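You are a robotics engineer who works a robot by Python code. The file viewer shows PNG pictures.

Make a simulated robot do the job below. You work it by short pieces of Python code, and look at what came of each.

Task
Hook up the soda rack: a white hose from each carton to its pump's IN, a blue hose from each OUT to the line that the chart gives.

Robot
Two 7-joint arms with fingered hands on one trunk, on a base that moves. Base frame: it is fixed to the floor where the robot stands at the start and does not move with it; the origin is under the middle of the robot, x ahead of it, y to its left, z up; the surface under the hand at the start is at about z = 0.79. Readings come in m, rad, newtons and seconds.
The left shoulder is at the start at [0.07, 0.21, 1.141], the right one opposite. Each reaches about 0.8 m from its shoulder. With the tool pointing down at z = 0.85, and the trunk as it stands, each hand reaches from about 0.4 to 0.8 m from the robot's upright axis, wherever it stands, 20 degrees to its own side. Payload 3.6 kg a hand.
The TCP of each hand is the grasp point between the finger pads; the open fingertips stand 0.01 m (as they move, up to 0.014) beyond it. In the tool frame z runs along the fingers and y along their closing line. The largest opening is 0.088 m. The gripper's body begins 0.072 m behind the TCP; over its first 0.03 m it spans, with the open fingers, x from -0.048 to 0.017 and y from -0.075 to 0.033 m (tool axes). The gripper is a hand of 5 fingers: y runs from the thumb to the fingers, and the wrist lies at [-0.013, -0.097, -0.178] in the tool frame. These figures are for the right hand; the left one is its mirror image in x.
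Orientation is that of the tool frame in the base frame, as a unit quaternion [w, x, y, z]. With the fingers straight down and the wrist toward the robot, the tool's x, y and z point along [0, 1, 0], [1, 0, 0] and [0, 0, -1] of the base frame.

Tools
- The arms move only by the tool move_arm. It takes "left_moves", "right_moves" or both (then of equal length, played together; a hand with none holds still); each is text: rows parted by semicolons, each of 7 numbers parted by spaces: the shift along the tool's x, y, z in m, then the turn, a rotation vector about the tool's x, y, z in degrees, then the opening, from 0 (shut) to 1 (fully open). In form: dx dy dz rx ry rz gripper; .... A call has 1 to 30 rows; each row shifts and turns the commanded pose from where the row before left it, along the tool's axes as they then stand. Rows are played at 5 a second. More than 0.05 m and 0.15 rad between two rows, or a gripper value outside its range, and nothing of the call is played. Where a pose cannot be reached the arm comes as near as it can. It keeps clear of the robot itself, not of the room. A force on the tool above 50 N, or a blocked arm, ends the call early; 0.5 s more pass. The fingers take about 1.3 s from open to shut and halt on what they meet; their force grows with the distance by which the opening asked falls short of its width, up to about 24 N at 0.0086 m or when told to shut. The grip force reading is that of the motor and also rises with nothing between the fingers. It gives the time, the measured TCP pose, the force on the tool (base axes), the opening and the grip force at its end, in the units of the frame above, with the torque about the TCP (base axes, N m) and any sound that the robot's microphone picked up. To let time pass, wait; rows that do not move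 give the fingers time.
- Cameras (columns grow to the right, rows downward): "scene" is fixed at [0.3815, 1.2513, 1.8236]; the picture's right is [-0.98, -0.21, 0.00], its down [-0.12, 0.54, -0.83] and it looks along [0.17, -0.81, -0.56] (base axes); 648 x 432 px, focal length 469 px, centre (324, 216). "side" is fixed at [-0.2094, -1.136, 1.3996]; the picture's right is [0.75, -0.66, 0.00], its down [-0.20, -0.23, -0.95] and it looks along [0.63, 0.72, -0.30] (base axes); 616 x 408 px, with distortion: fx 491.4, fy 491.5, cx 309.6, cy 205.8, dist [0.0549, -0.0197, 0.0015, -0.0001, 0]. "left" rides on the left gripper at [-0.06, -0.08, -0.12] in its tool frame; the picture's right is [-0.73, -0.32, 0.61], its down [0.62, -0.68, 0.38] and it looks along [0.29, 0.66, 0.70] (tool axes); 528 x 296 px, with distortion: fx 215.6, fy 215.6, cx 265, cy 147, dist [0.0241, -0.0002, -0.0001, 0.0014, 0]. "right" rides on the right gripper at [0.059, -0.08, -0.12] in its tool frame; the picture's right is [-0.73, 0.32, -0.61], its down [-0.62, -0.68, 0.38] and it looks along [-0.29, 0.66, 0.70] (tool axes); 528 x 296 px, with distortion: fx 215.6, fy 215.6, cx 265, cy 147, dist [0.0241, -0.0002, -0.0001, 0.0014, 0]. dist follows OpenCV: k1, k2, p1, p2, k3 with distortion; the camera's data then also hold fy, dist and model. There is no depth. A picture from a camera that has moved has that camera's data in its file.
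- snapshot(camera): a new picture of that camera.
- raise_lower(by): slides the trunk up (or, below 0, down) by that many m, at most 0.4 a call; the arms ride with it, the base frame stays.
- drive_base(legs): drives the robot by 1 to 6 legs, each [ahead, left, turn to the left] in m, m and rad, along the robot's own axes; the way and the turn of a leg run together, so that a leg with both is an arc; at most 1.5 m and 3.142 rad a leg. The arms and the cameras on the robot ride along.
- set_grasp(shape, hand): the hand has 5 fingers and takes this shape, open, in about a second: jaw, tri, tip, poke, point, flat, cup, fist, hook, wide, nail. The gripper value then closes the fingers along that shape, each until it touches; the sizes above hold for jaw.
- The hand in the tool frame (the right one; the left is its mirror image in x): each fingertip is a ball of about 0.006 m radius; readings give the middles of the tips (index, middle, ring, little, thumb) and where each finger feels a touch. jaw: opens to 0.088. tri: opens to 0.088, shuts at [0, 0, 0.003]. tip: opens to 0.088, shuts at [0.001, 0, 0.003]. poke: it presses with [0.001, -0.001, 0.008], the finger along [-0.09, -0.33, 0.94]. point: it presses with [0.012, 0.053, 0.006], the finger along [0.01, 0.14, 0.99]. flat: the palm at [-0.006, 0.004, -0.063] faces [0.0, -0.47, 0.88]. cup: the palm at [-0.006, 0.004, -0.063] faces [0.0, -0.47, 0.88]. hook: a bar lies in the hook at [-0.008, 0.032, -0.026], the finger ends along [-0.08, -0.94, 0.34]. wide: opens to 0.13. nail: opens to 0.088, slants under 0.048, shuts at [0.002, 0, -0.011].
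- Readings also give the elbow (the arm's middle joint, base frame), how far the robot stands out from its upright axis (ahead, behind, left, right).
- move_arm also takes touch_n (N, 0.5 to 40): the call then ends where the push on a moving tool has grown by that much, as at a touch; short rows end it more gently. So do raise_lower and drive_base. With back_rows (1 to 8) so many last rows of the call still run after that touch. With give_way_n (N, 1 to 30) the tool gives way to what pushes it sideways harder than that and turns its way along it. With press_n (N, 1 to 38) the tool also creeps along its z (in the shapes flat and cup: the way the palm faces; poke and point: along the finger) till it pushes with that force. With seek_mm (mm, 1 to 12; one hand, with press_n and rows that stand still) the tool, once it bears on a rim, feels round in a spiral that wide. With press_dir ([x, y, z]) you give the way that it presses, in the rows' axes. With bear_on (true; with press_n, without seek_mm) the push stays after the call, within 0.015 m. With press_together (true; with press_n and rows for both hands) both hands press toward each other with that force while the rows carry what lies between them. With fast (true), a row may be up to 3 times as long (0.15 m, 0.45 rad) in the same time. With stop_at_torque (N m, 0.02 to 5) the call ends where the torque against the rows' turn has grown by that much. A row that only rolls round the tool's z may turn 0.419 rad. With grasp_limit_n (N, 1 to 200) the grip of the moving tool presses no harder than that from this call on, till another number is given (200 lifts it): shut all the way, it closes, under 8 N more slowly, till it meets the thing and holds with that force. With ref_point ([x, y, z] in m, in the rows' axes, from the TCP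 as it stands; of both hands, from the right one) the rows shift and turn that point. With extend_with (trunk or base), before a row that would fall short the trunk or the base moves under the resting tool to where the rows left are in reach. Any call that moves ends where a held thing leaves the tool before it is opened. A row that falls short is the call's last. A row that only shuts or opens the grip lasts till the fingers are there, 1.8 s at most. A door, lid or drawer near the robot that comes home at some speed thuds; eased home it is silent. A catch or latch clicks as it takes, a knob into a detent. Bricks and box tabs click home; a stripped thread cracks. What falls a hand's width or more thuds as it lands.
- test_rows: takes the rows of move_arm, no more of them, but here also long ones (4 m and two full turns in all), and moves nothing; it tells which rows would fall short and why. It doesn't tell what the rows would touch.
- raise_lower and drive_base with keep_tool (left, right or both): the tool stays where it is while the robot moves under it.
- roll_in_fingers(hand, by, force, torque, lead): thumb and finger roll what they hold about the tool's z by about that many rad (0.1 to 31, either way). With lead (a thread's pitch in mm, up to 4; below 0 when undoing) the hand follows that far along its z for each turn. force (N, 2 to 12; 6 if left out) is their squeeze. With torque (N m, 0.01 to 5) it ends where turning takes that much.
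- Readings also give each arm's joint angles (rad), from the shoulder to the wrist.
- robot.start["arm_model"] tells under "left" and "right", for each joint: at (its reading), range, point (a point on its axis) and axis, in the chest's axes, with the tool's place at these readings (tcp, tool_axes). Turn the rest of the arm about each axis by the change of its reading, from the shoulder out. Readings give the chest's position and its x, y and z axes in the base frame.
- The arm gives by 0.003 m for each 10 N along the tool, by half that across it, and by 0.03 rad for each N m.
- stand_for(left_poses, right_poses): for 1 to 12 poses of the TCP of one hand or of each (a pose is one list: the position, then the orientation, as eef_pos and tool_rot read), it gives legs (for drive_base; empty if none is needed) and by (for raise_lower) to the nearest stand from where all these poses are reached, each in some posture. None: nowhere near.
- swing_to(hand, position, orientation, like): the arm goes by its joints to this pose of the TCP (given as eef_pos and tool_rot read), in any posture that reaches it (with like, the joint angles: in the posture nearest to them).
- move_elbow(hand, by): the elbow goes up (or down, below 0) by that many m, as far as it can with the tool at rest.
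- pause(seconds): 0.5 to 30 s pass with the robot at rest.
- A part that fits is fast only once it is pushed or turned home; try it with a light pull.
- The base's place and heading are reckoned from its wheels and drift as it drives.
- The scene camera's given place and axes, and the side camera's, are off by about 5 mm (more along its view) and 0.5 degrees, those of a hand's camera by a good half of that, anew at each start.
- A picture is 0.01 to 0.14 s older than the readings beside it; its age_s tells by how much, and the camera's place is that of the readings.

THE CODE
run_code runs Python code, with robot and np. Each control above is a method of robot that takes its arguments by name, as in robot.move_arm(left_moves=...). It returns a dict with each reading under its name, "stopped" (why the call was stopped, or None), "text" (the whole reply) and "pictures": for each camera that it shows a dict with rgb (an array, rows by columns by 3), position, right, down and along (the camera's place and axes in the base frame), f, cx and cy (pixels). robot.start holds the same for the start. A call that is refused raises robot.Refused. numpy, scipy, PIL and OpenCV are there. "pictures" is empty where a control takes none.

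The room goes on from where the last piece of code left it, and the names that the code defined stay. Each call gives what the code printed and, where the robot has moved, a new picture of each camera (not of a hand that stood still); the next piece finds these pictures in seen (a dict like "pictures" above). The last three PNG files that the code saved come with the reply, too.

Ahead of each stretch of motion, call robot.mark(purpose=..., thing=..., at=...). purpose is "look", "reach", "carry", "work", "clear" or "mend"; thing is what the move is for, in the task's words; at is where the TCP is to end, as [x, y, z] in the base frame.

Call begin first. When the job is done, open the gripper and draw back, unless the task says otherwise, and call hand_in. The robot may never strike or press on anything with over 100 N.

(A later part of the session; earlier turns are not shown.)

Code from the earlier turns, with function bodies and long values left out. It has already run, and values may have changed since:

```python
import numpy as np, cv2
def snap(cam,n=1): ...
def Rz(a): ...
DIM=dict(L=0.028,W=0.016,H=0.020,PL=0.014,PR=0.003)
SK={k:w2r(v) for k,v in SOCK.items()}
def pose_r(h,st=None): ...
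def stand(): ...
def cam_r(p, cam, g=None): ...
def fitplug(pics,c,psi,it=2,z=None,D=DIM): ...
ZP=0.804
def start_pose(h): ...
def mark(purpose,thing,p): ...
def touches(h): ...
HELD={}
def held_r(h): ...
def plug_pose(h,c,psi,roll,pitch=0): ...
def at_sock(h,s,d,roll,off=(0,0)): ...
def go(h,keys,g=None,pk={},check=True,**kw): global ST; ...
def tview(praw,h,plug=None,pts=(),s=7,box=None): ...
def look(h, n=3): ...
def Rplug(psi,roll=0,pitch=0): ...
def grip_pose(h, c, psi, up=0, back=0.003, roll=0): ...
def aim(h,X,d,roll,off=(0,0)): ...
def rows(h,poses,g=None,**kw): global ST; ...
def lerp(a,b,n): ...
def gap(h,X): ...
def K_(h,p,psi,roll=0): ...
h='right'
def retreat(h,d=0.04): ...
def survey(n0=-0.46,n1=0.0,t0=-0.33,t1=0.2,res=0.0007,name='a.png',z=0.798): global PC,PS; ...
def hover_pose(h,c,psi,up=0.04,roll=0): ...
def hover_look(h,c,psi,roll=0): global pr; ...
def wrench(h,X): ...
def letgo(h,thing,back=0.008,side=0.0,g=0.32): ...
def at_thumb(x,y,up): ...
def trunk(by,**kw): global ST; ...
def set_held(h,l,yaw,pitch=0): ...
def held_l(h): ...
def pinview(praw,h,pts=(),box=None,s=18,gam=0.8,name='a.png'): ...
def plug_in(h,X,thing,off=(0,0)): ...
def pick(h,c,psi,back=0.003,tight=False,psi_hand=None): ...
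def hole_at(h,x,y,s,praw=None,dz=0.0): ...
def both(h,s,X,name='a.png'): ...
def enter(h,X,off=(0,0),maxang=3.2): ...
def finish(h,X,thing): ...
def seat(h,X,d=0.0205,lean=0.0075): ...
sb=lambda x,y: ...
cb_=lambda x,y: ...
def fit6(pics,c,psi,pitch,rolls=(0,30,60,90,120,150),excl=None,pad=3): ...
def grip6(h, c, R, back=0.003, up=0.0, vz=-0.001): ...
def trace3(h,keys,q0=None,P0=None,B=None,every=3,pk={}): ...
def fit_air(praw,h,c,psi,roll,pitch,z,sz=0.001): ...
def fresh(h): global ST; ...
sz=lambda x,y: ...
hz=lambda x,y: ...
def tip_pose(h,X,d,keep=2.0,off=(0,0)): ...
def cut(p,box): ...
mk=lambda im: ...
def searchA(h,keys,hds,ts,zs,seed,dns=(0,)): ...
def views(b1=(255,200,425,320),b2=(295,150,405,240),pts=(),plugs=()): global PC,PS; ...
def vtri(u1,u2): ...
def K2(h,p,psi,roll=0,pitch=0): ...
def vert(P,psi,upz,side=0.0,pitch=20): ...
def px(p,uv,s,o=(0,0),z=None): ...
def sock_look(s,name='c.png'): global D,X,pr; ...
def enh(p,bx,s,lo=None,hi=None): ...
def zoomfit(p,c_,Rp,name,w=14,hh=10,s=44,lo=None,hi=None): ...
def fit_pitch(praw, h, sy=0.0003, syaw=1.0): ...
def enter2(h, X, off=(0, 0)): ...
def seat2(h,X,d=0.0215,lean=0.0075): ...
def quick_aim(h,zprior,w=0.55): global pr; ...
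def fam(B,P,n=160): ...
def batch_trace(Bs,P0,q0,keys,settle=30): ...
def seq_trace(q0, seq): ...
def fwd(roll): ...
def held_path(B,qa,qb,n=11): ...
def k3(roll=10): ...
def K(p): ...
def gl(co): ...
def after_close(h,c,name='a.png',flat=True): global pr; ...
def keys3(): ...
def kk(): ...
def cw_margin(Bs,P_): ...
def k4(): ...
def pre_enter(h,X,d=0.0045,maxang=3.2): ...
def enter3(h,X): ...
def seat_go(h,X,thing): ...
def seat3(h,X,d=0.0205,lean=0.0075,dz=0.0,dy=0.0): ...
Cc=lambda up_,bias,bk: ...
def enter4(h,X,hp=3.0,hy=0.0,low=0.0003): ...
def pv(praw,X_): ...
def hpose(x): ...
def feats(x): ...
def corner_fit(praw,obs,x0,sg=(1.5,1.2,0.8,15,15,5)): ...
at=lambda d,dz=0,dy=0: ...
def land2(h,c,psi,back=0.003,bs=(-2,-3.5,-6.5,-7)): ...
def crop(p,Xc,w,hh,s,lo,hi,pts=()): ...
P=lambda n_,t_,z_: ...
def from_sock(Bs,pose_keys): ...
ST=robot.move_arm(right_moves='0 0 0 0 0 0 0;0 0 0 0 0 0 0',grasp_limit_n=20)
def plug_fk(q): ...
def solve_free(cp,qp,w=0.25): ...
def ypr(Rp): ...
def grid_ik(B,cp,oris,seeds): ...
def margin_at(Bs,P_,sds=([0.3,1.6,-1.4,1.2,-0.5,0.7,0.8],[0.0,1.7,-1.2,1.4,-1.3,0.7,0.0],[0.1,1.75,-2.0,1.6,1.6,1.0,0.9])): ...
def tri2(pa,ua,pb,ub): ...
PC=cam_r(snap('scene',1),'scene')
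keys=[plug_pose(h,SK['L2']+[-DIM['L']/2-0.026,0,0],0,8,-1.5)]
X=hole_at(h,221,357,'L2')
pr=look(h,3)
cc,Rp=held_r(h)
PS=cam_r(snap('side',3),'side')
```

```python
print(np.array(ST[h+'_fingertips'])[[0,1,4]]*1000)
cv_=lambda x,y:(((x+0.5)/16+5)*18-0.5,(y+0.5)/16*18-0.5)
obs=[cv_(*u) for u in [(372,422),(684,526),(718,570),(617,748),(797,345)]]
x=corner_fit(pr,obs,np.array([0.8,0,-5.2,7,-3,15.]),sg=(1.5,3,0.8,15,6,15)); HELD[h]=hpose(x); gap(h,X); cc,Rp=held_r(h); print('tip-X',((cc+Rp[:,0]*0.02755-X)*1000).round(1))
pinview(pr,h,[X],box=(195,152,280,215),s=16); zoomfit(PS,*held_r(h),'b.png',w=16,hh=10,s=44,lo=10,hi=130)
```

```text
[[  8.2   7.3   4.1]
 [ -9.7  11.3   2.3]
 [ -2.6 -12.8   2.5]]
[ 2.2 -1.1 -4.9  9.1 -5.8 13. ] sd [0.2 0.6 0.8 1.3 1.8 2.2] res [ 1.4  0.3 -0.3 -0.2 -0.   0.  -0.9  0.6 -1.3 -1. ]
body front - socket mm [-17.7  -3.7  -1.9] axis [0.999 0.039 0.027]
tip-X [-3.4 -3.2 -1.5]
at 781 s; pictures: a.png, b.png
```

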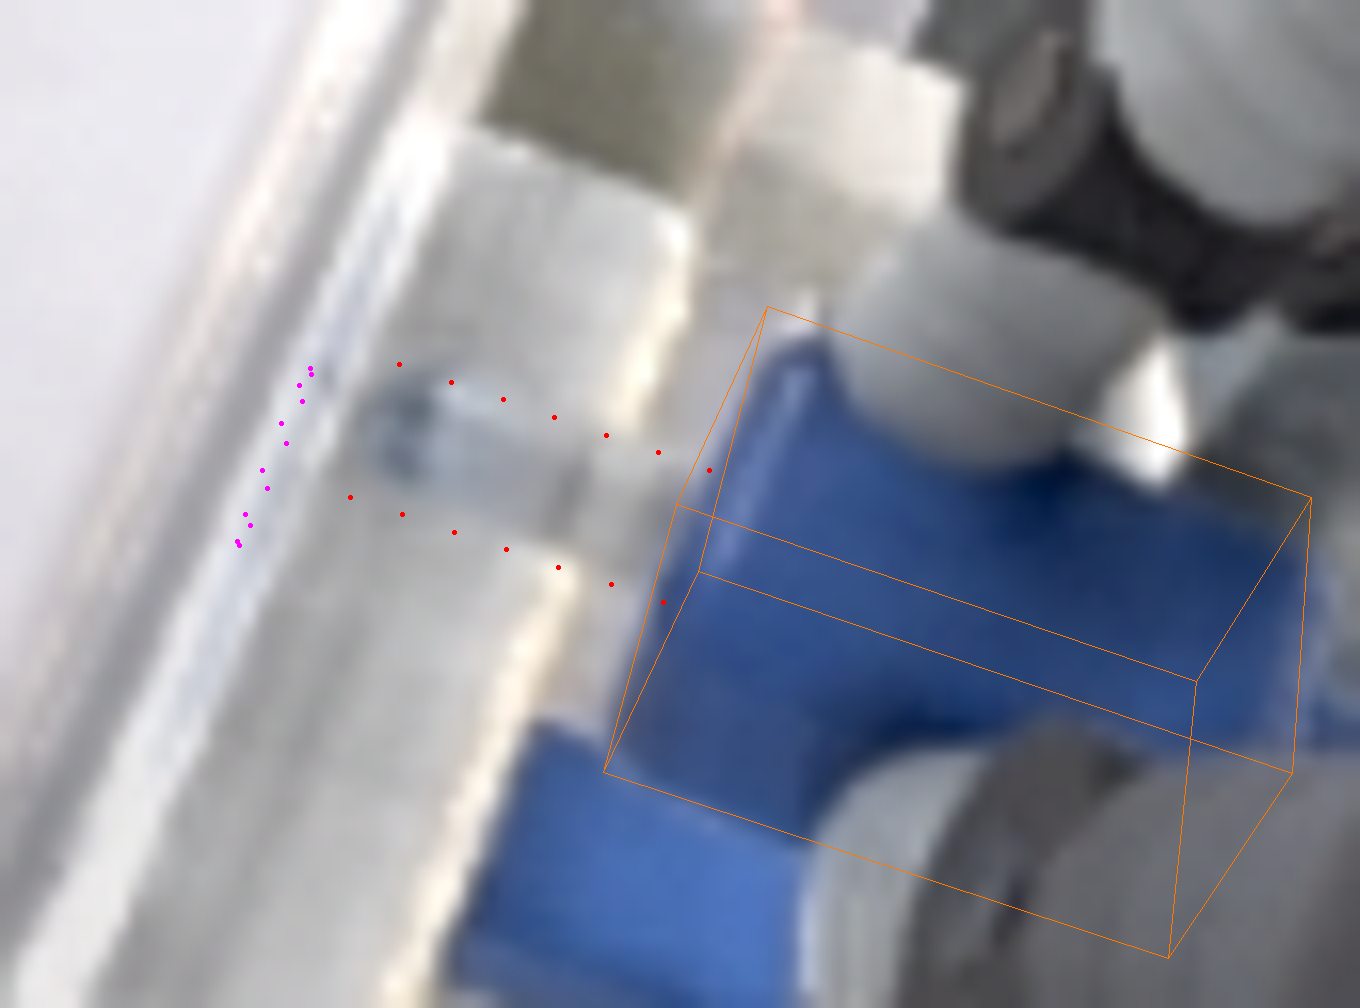

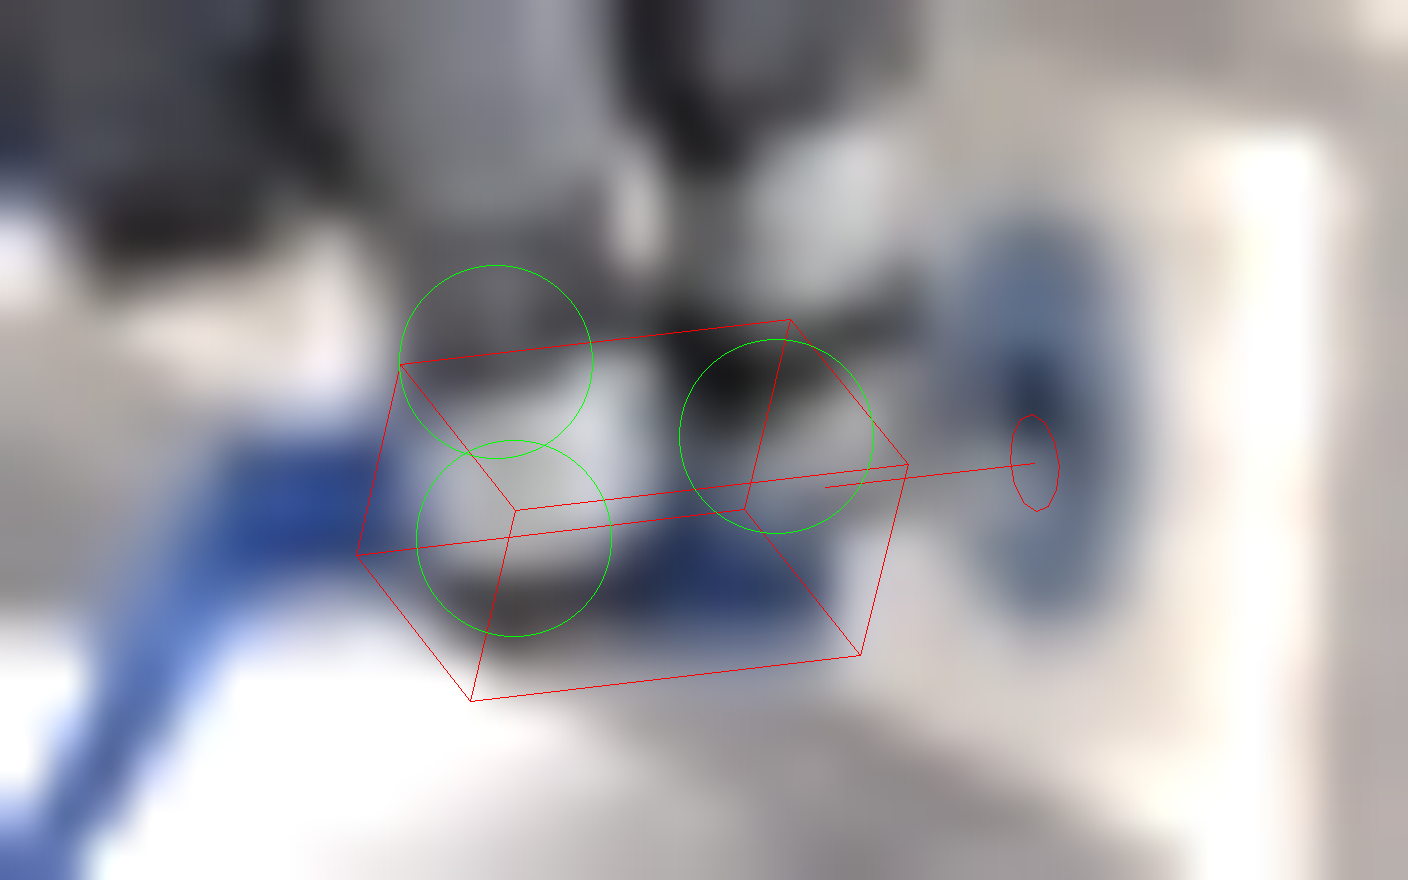

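```python
a=start_pose(h); P=lambda n_,t_,z_:(a[0]+np.array([n_,t_,z_])*0.001,a[1]); dt,dz=3.6,1.6
rows(h,[P(0,dt,dz),P(1.5,dt,dz),P(3.2,dt,dz),P(5,dt,dz),P(6.8,dt,dz),P(8.6,dt,dz)],touch_n=7); g=gap(h,X); wrench(h,X)
pr=snap(h,2); pinview(pr,h,[X],box=(195,152,280,215),s=16)
```

```text
right p [0.0019 0.1049 1.1056] F [-2.7  1.5 -0.7] w 0.0079 gf 19.5 q [-0.84  2.17 -0.43  1.27 -1.18  0.81 -0.46] t 783.1
   tips [[8.2, 7.3, 4.1], [-2.8, -13.0, 2.0]] touch [[8.6, 6.2, 2.4], [-9.9, 8.1, 2.8], [-2.3, -9.3, 1.8]]
body front - socket mm [-11.2  -1.4  -1.5] axis [0.999 0.041 0.026]
   F [-2.7  1.5 -0.7] M about pin [-0.043 -0.011  0.02 ] False
at 783 s; pictures: scene, right, side, a.png
```

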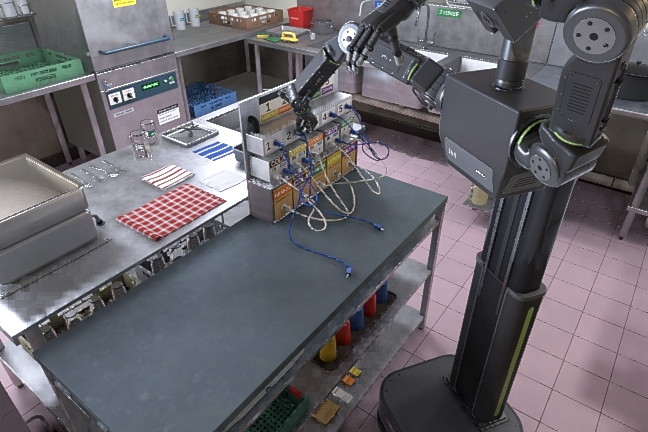

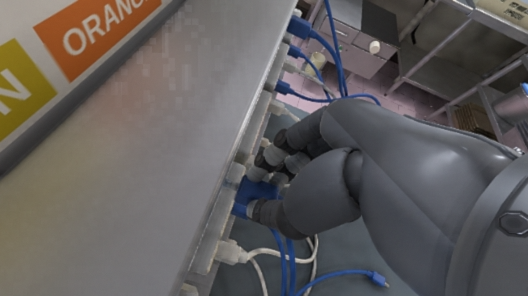

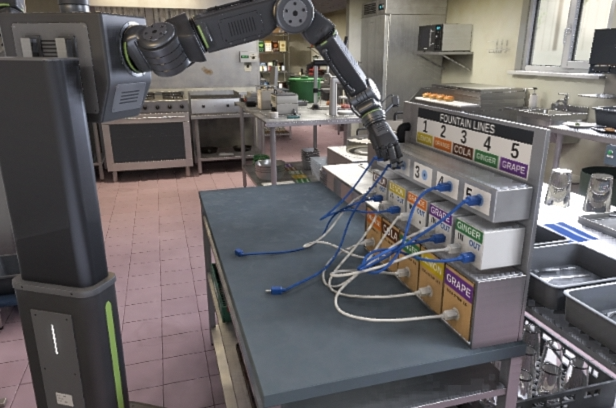

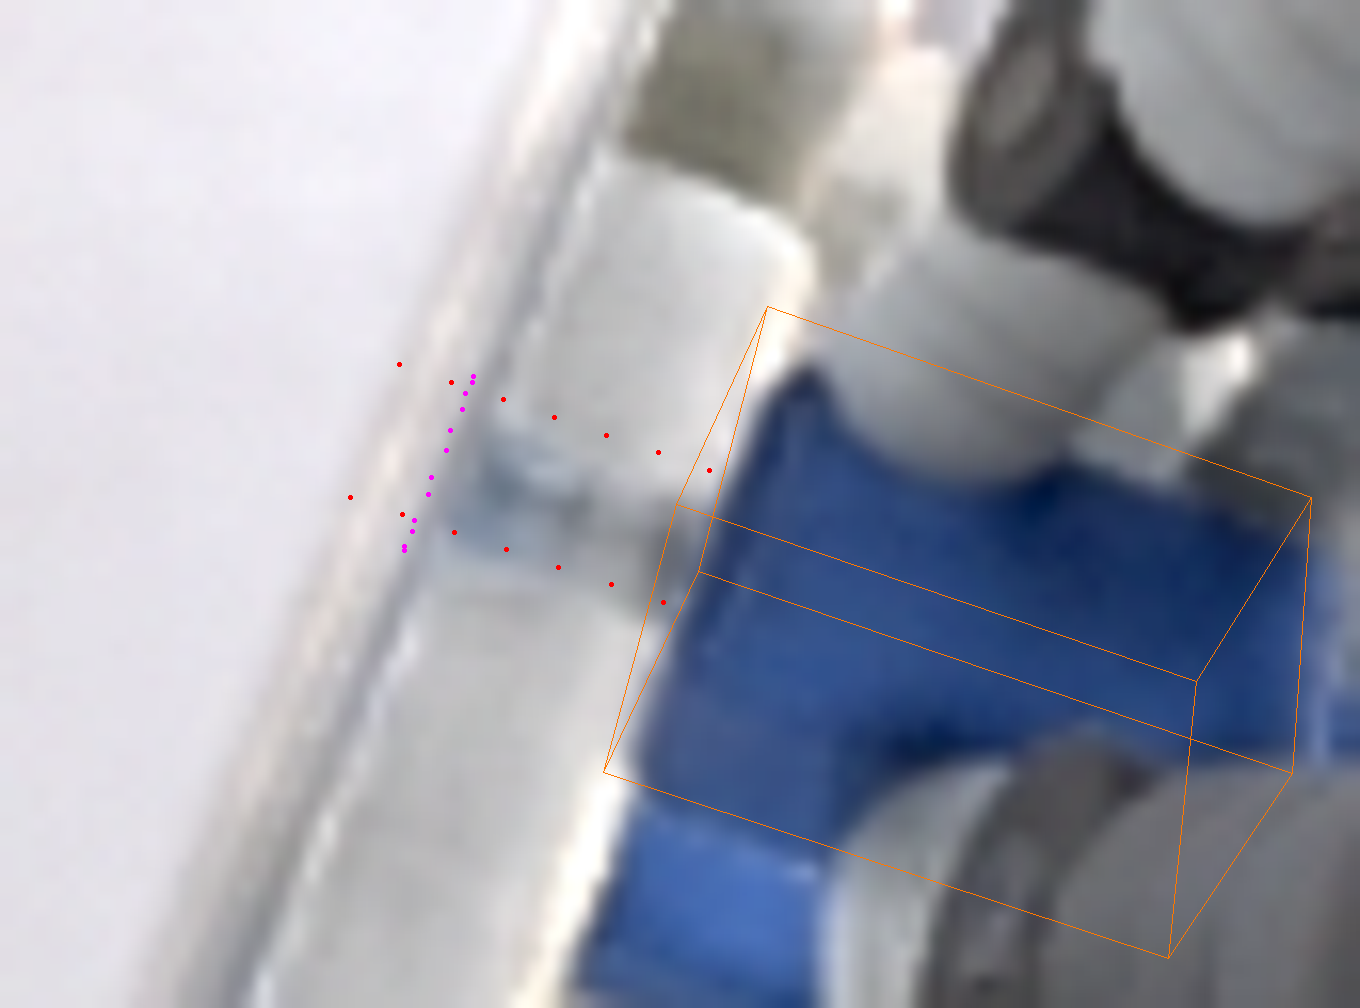

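```python
ok=seat3(h,X,d=0.021,lean=0.0065,dz=0.0005,dy=0.0012); print(ok)
if ok: finish(h,X,'blue hose plug in line 2')
pr=snap(h,2); pinview(pr,h,[X],box=(200,150,290,215),s=14)
```

```text
right p [0.0157 0.1081 1.1091] F [-19.9  -7.2  -1.8] w 0.0087 gf 24.1 q [-0.94  2.14 -0.31  1.14 -1.13  0.88 -0.55] t 785.1
   tips [[4.9, 8.5, 4.0], [-9.1, -11.1, 1.1]] touch [[5.4, 7.9, 3.9], [-12.0, 9.8, 3.8], [-10.4, -6.9, 1.8]]
body front - socket mm [2.6 1.6 1.8] axis [0.999 0.035 0.018]
   F [-19.9  -7.2  -1.8] M about pin [-0.026 -0.146  0.06 ] False
False
at 785 s; pictures: scene, right, left, side, a.png
```

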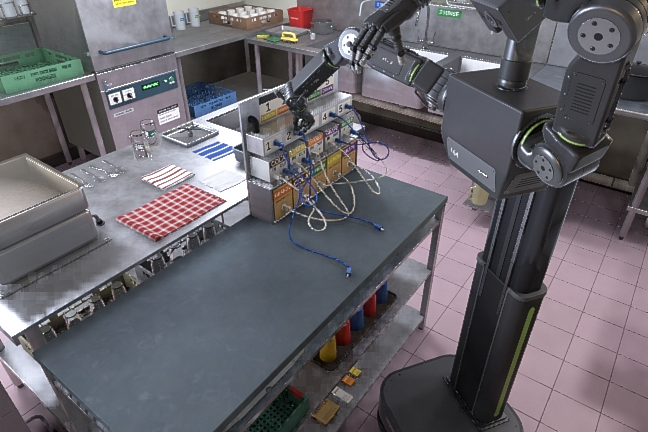

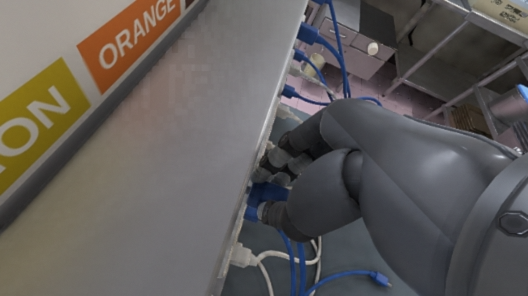

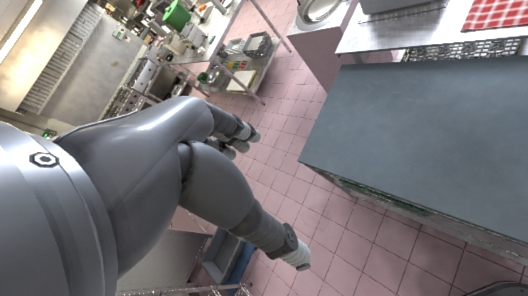

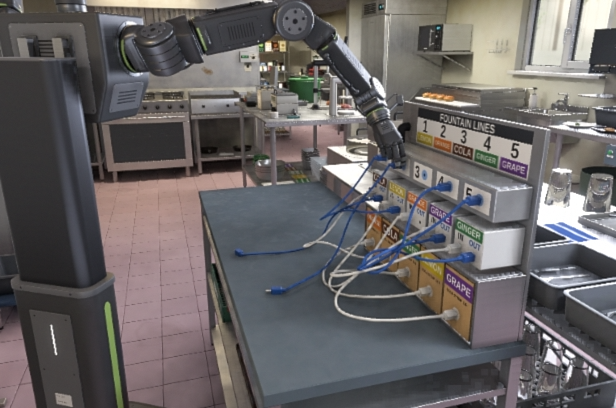

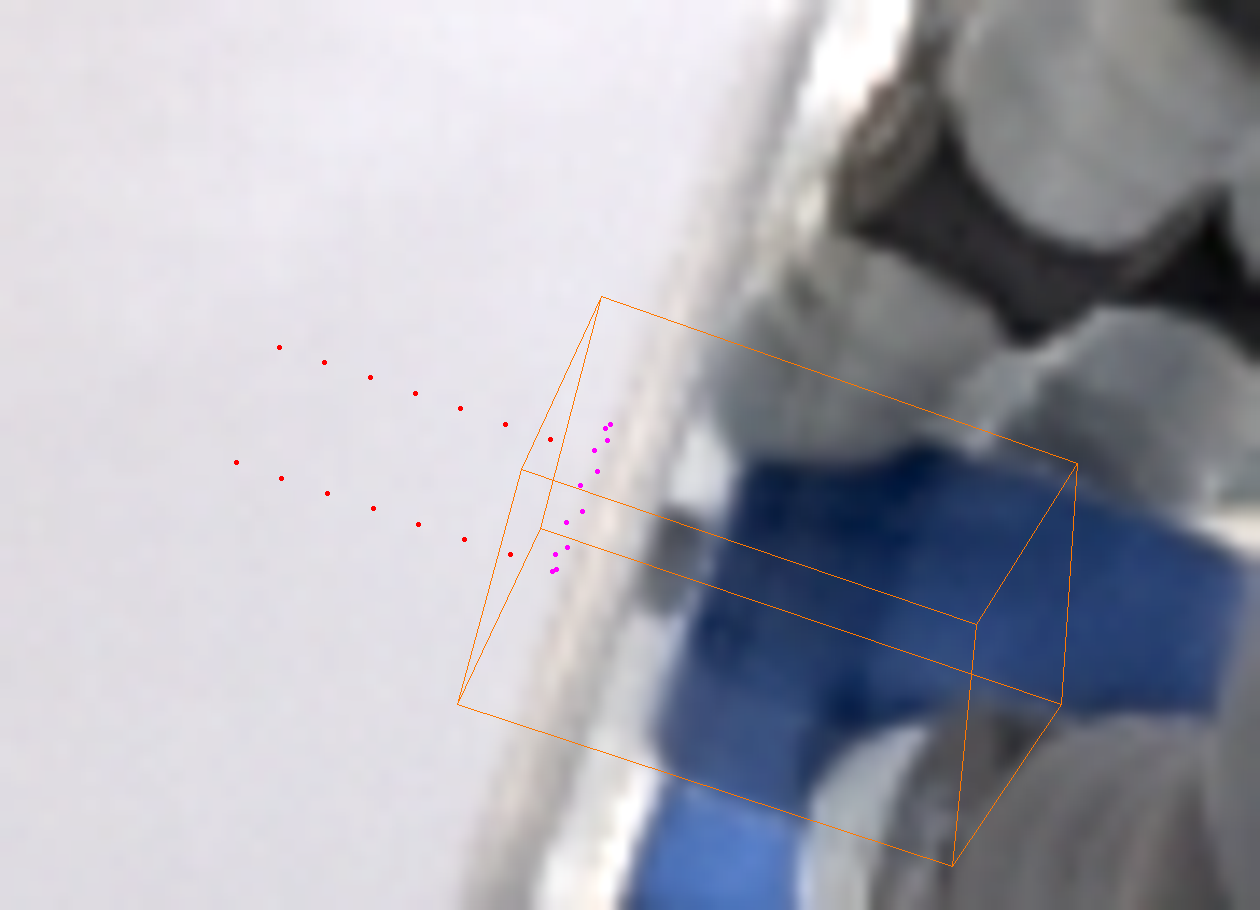

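```python
a=start_pose(h); print(a[0],pose_r(h)[0]); P=lambda n_,t_,z_:(a[0]+np.array([n_,t_,z_])*0.001,a[1])
set_held(h,[3.2,0.3,-0.9],0,0); b=aim(h,X,0.0066,12,off=(0.0005,0)); print(b[0])
mark('mend','blue hose plug in line 2',b[0])
m=P(-10,-6,-0.5)
rows(h,[P(-7,-4.5,0),m]+lerp(m,b,3),g=[0,0.33,0.33,0.33,0.33])
pr=look(h,3); gap(h,X); pinview(pr,h,[X],box=(200,150,290,215),s=14); print(np.array(ST[h+'_fingertips'])[[0,1,4]]*1000)
PS=cam_r(snap('side',4),'side'); zoomfit(PS,*held_r(h),'b.png',w=16,hh=10,s=44,lo=0,hi=140)
```

```text
[0.025  0.1139 1.1073] [0.0157 0.1081 1.1091]
[0.0047 0.106  1.103 ]
right p [0.0058 0.1035 1.1025] F [ 0.3 -0.9 -0.1] w 0.0277 gf 0.2 q [-0.77  2.19 -0.56  1.4  -1.31  0.57 -0.33] t 786.7
body front - socket mm [-6.1 -0.3 -0. ] axis [ 1.    -0.002 -0.002]
[[  6.4  20.3   4.1]
 [ -7.6  20.5   4.1]
 [ -1.7 -20.7   2. ]]
at 787 s; pictures: scene, right, left, side, a.png, b.png
```

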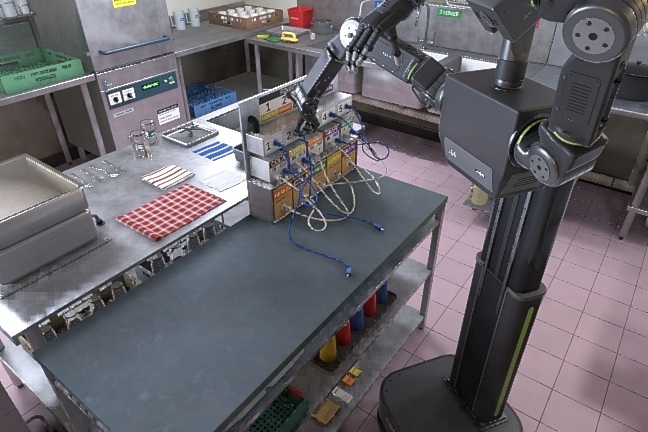

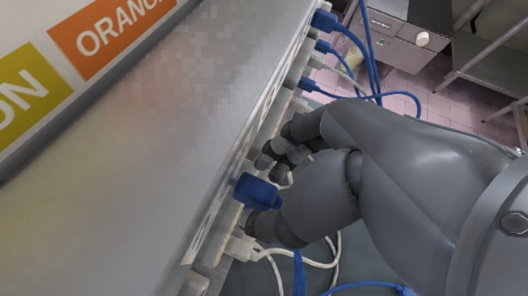

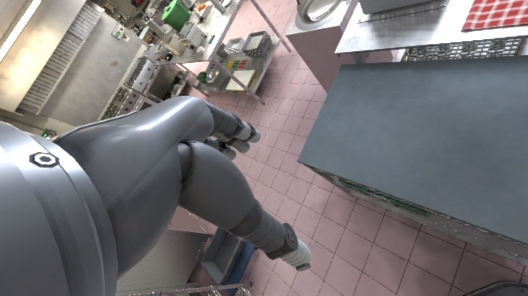

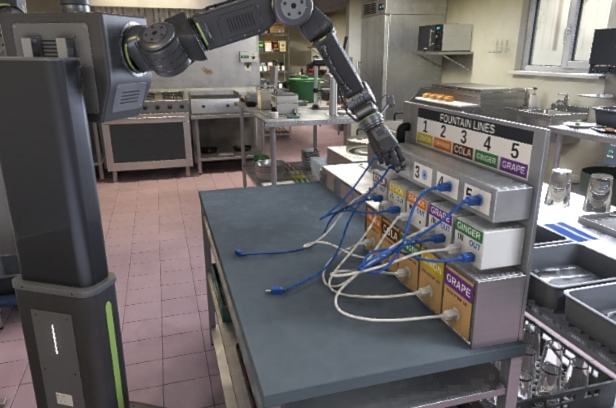

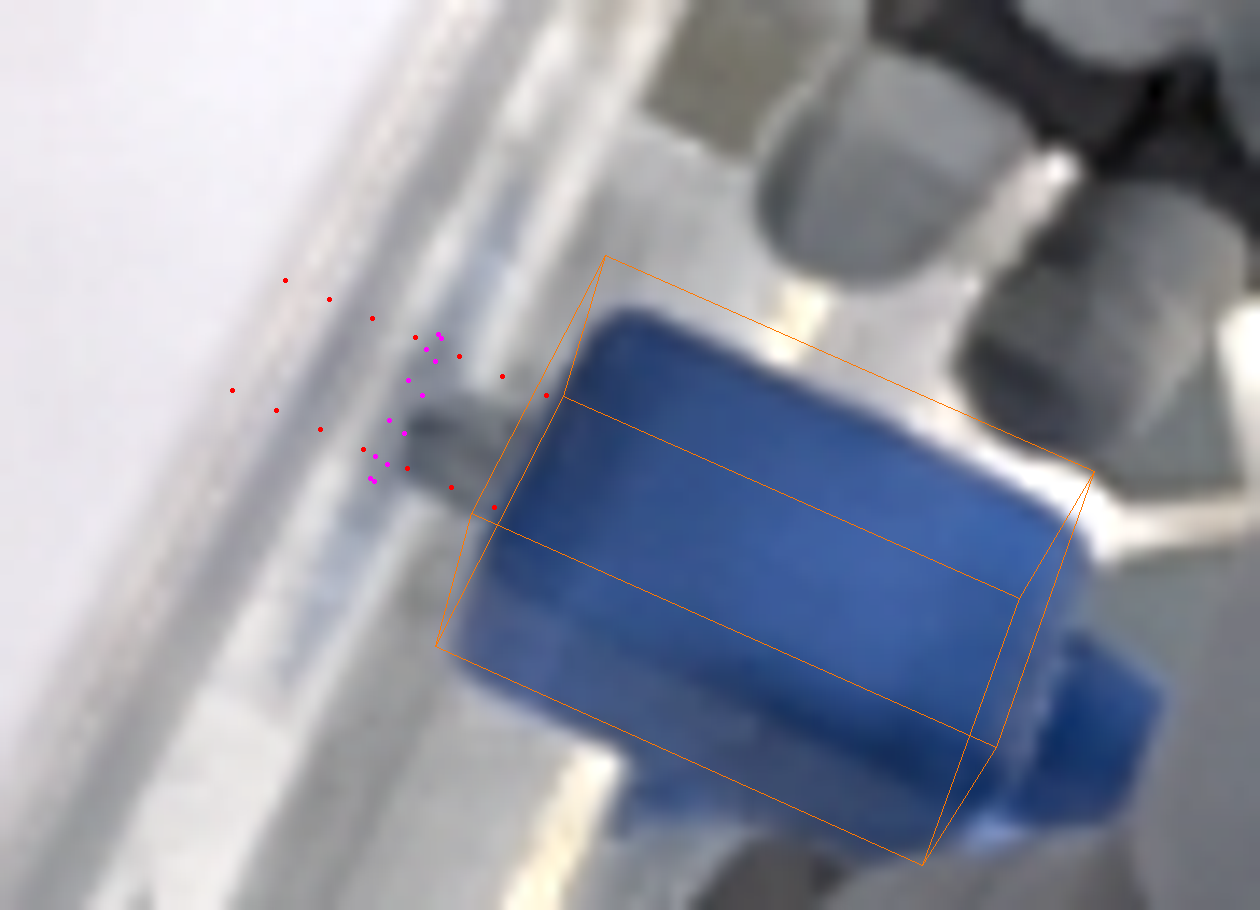

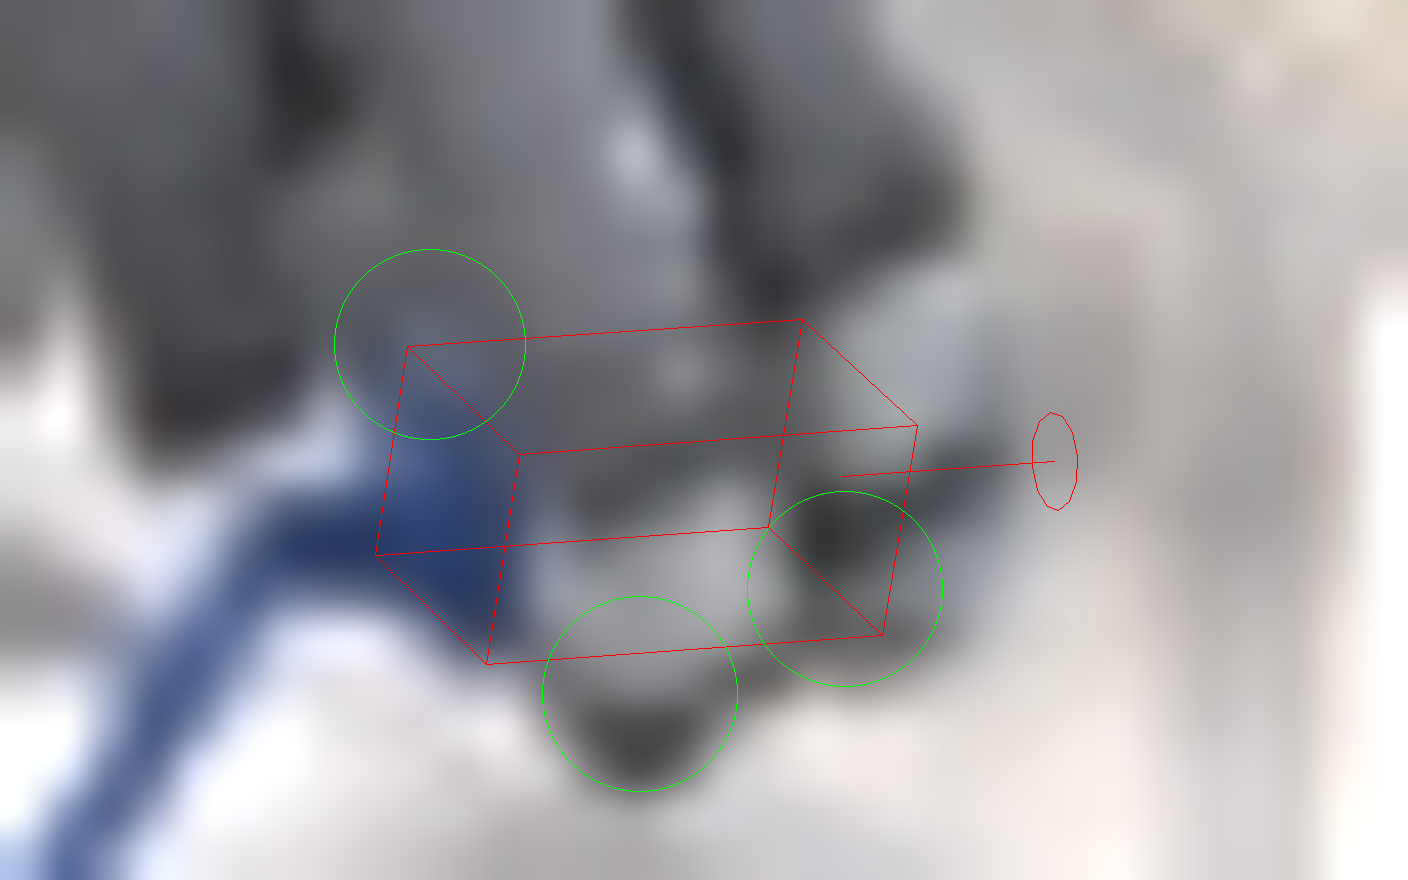

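```python
a=start_pose(h); b=(a[0]+[-0.0009,0.0014,0],a[1])
rows(h,[b,b],g=[0.33,0.0],grasp_limit_n=20)
t=touches(h)
if t is not None and len(t)>=3:
    mark('work','last blue hose into line 2',start_pose(h)[0]+[0.009,0.002,0])
    ok=seat3(h,X,d=0.0172,lean=0.0075); print(ok)
    if ok: finish(h,X,'blue hose plug in line 2')
pr=snap(h,2); pinview(pr,h,[X],box=(200,150,290,215),s=14)
```

```text
right p [0.0033 0.1052 1.1021] F [2.2 0.8 0. ] w 0.0115 gf 19.8 q [-0.77  2.19 -0.56  1.41 -1.31  0.57 -0.32] t 789.0
   tips [[7.0, 10.7, 3.2], [-0.4, -11.6, 2.1]] touch [[7.7, 7.8, 3.2], [-8.4, 8.7, 2.6], [0.3, -8.9, 2.3]]
right p [0.0141 0.1074 1.1055] F [-14.7  -8.8   3. ] w 0.0109 gf 23.9 q [-0.81  2.15 -0.48  1.32 -1.28  0.64 -0.4 ] t 791.2
   tips [[7.0, 12.3, 3.3], [-3.4, -10.9, 1.1]] touch [[7.1, 10.4, 3.8], [-7.6, 9.4, 2.6], [-3.0, -7.2, 1.1]]
  EXTRA: ['heard: snap']
body front - socket mm [2.8 1.8 2.4] axis [ 1.    -0.008 -0.006]
   F [-14.7  -8.8   3. ] M about pin [-0.052 -0.015  0.044] True
True
right p [0.0133 0.1057 1.1023] F [-0.2  0.6  0.1] w 0.0291 gf 0.0 q [-0.78  2.16 -0.52  1.35 -1.3   0.6  -0.37] t 792.9
at 793 s; pictures: scene, right, side, a.png
```

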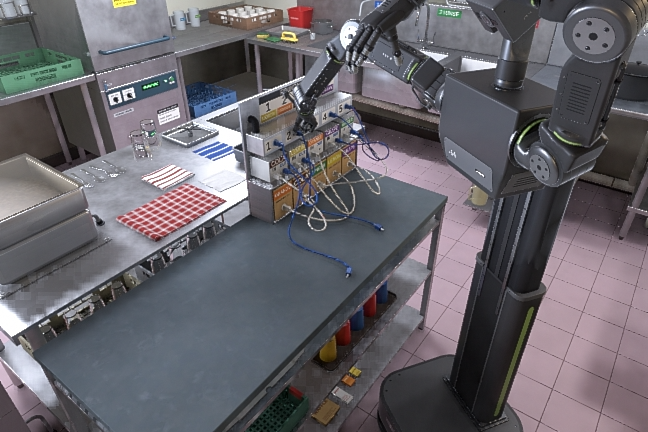

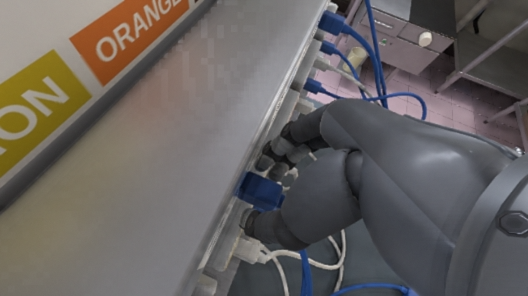

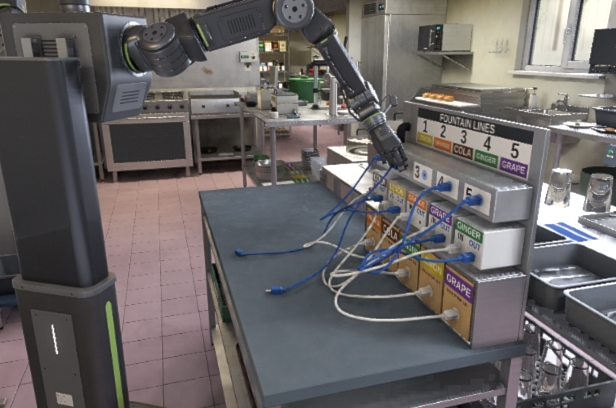

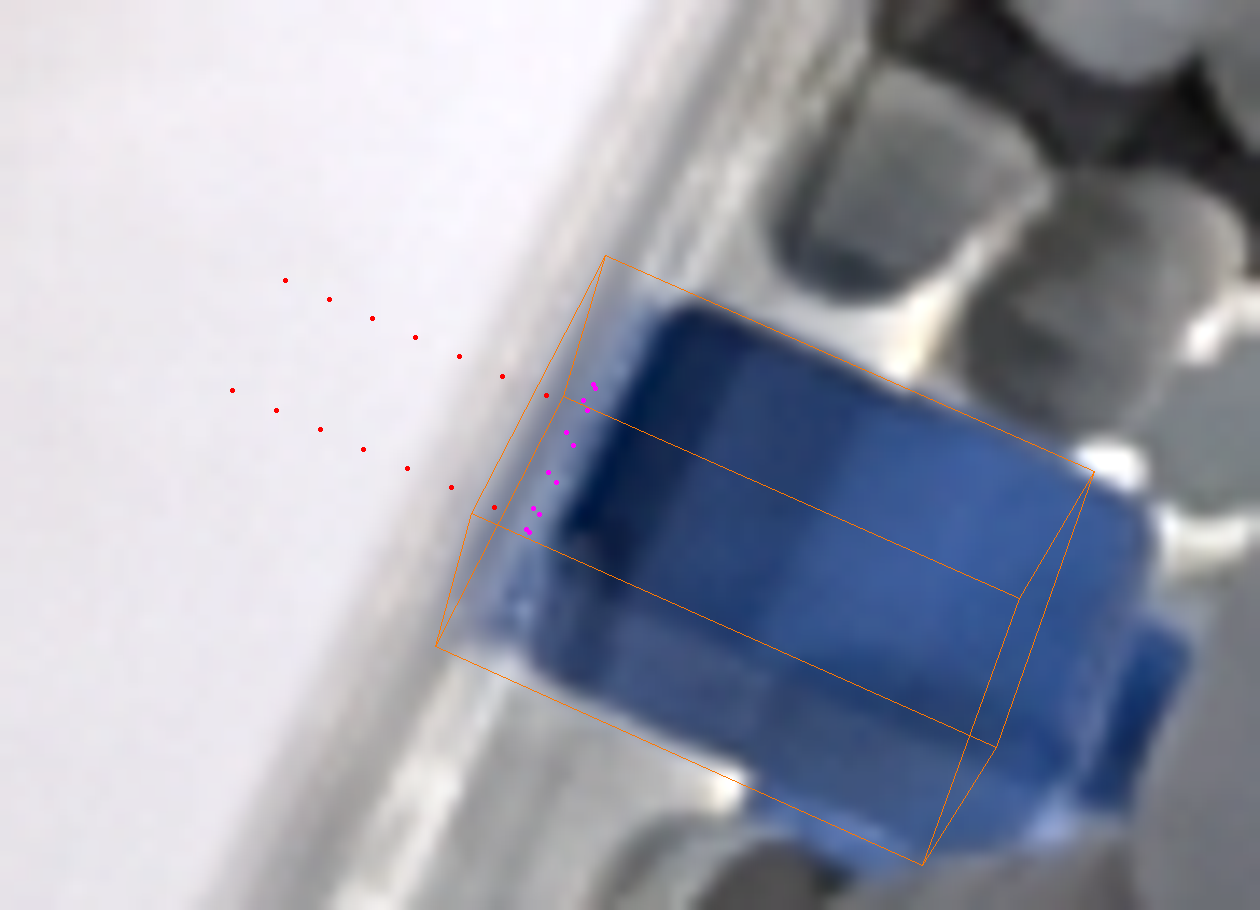

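```python
survey(n0=-0.48,n1=0.0,t0=-0.1,t1=0.45,res=0.0007,name='c.png')
c,psi,e=fitplug([PS,PC],[-0.345,0.075],175); print(c,psi,e)
zoomfit(PC,c,Rz(np.radians(psi)),'a.png',w=20,hh=14,s=30); zoomfit(PS,c,Rz(np.radians(psi)),'b.png',w=26,hh=14,s=28)
```

```text
[-0.3386  0.0723  0.7982] 163.7837992793338 11.137830098177218
at 793 s; pictures: c.png, a.png, b.png
```

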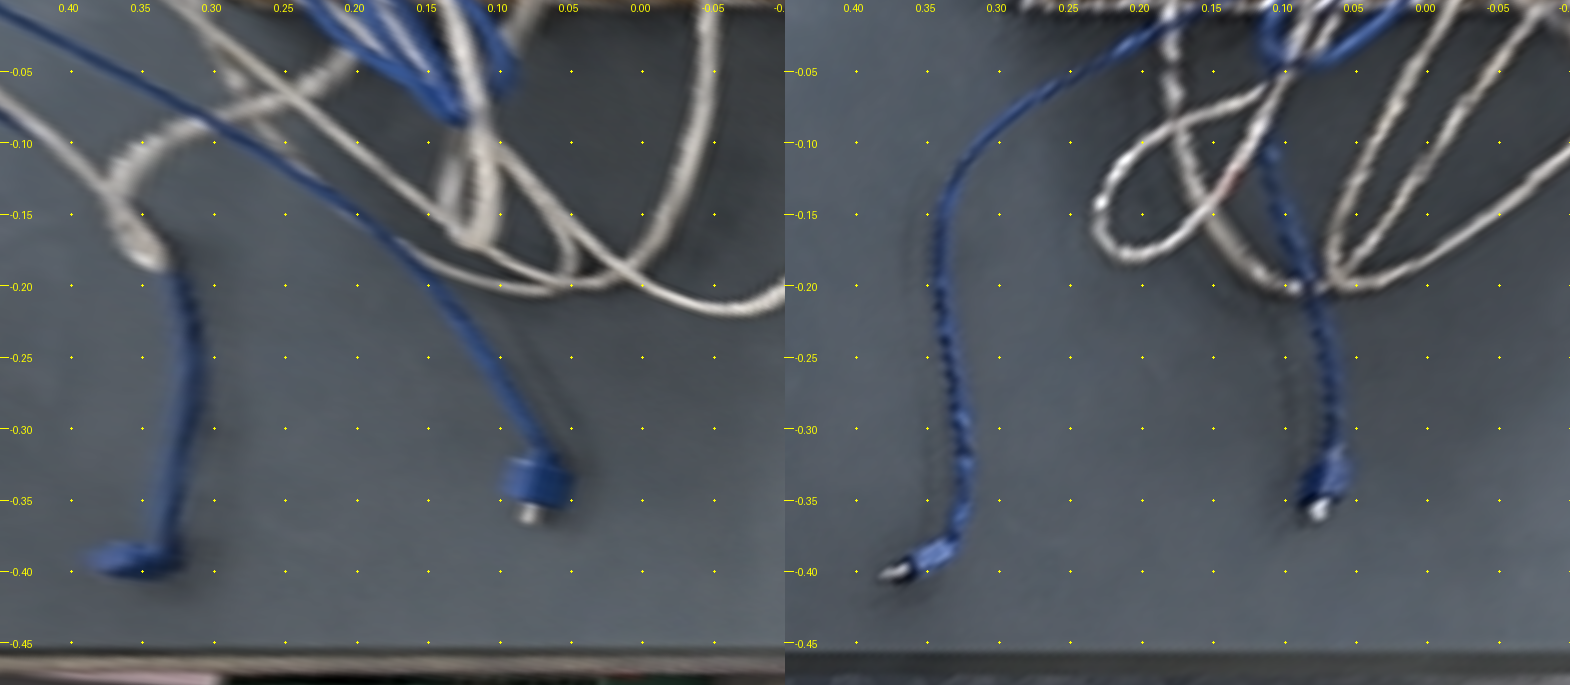

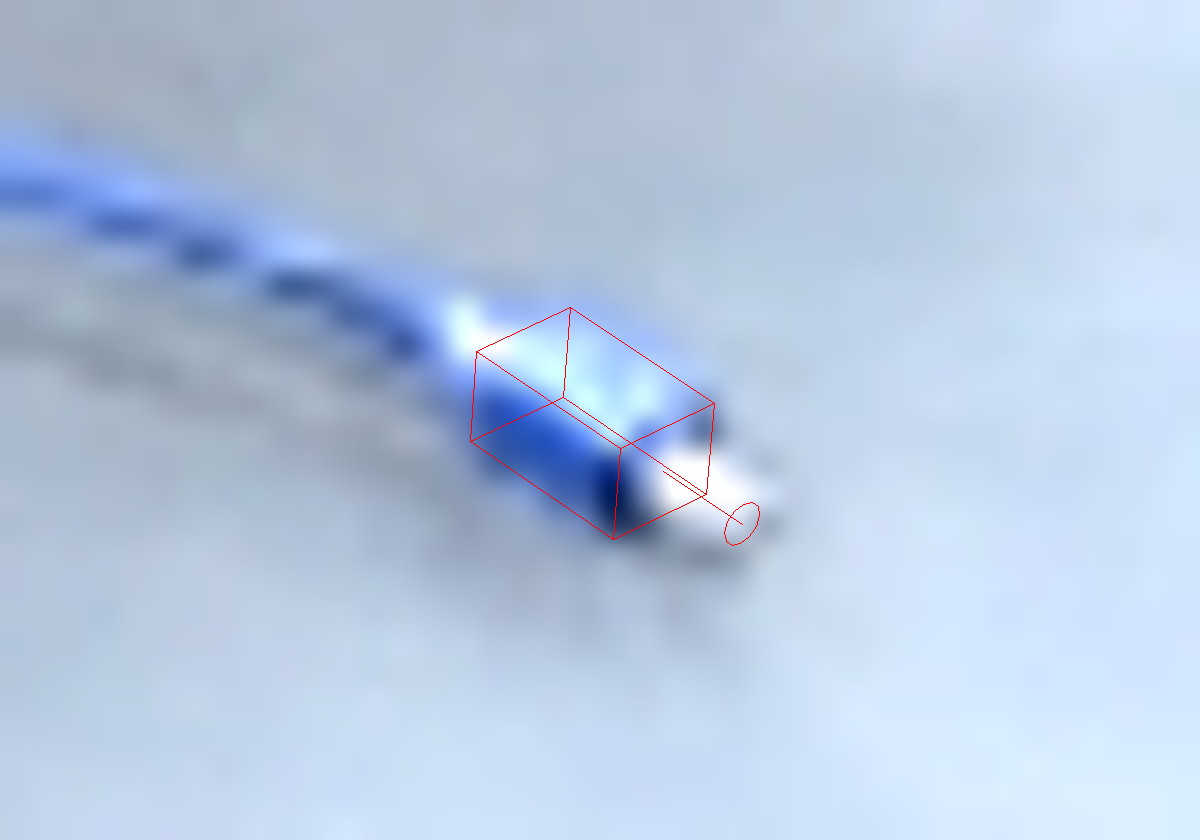

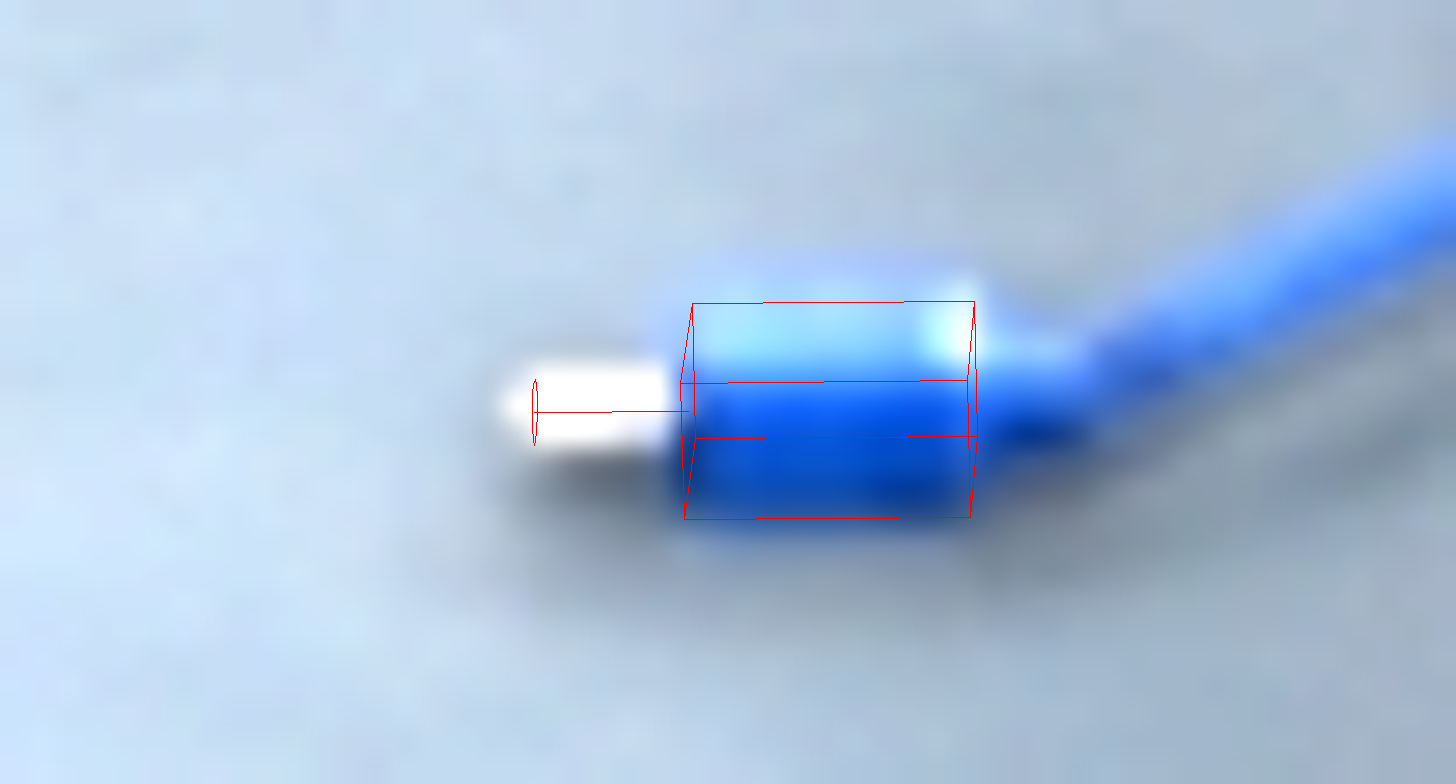

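```python
c=np.array([-0.339,0.072,ZP]); psi=166.; HP=hover_pose(h,c,psi,0.045); set_held(h,[3,0.3,-0.9],0,0)
for z in (1.398,1.34,1.30):
    B=stand().copy(); B[3]=z
    keys=[retreat(h),K_(h,[-0.12,0.08,1.14],335,8),K_(h,[-0.25,0.04,1.05],265,8),K_(h,[-0.33,0.04,0.92],195,0),HP,grip_pose(h,c,psi)]
    print(z); q=trace3(h,keys,B=B,every=0); print(q.round(2))
    k2=[plug_pose(h,c+[0.005,0,0.04],psi+2,0),plug_pose(h,[-0.31,0.03,0.92],205,4),plug_pose(h,[-0.24,-0.01,1.01],275,8),plug_pose(h,[-0.13,-0.025,1.02],340,8),at_sock(h,'O3',0.028,8)]
    q=trace3(h,k2,q0=q,P0=keys[-1],B=B,every=0); print(q.round(2))
```

```text
1.398
  min margin 0.29 min |q6| 0.65 29 rows
[-0.27  1.05 -1.1   0.8   0.28  0.96  0.97]
  min margin 0.28 min |q6| 0.72 27 rows
[-0.25  1.59 -0.82  1.2  -2.01  0.72 -0.25]
1.34
  min margin 0.2 min |q6| 0.73 29 rows
[-0.16  1.33 -1.43  1.17  0.62  0.9   0.77]
  min margin 0.3 min |q6| 0.63 27 rows
[-0.34  1.83 -0.88  1.35 -1.84  0.63 -0.22]
1.3
  min margin 0.14 min |q6| 0.79 29 rows
[-0.02  1.47 -1.62  1.36  0.71  0.89  0.7 ]
  min margin 0.29 min |q6| 0.6 27 rows
[-0.26  1.95 -0.98  1.43 -1.74  0.6  -0.26]
at 793 s; pictures: none, as the robot has not moved
```

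```python
keys=[retreat(h),K_(h,[-0.12,0.08,1.14],335,8),K_(h,[-0.25,0.04,1.05],265,8),K_(h,[-0.33,0.04,0.92],195,0),HP]
mark('reach','free plug of the line 2 blue hose',HP[0])
if go(h,keys,g=0.3): c,psi=hover_look(h,c,psi); tview(pr,h,(pose_r(h)[1].T@(c-pose_r(h)[0]),pose_r(h)[1].T@Rplug(psi,0)),s=9).save('a.png')
```

```text
go 28 rows; off mm [ 1.  -2.1 -1.4] deg [ 0.03 -0.19  0.51]
right p [-0.3385  0.0506  0.8445] F [-0.1 -0.6 -0.2] w 0.0252 gf 0.2 q [-0.52  1.23 -0.95  1.08  0.39  0.91  0.85] t 799.6
table fit shift mm [ 0.8  3.1 -0.2] psi 165.9 e 12.3
[-0.3382  0.0751  0.798 ] 165.9 [ 18.9  20.2 -19.8]
at 800 s; pictures: scene, right, side, a.png
```

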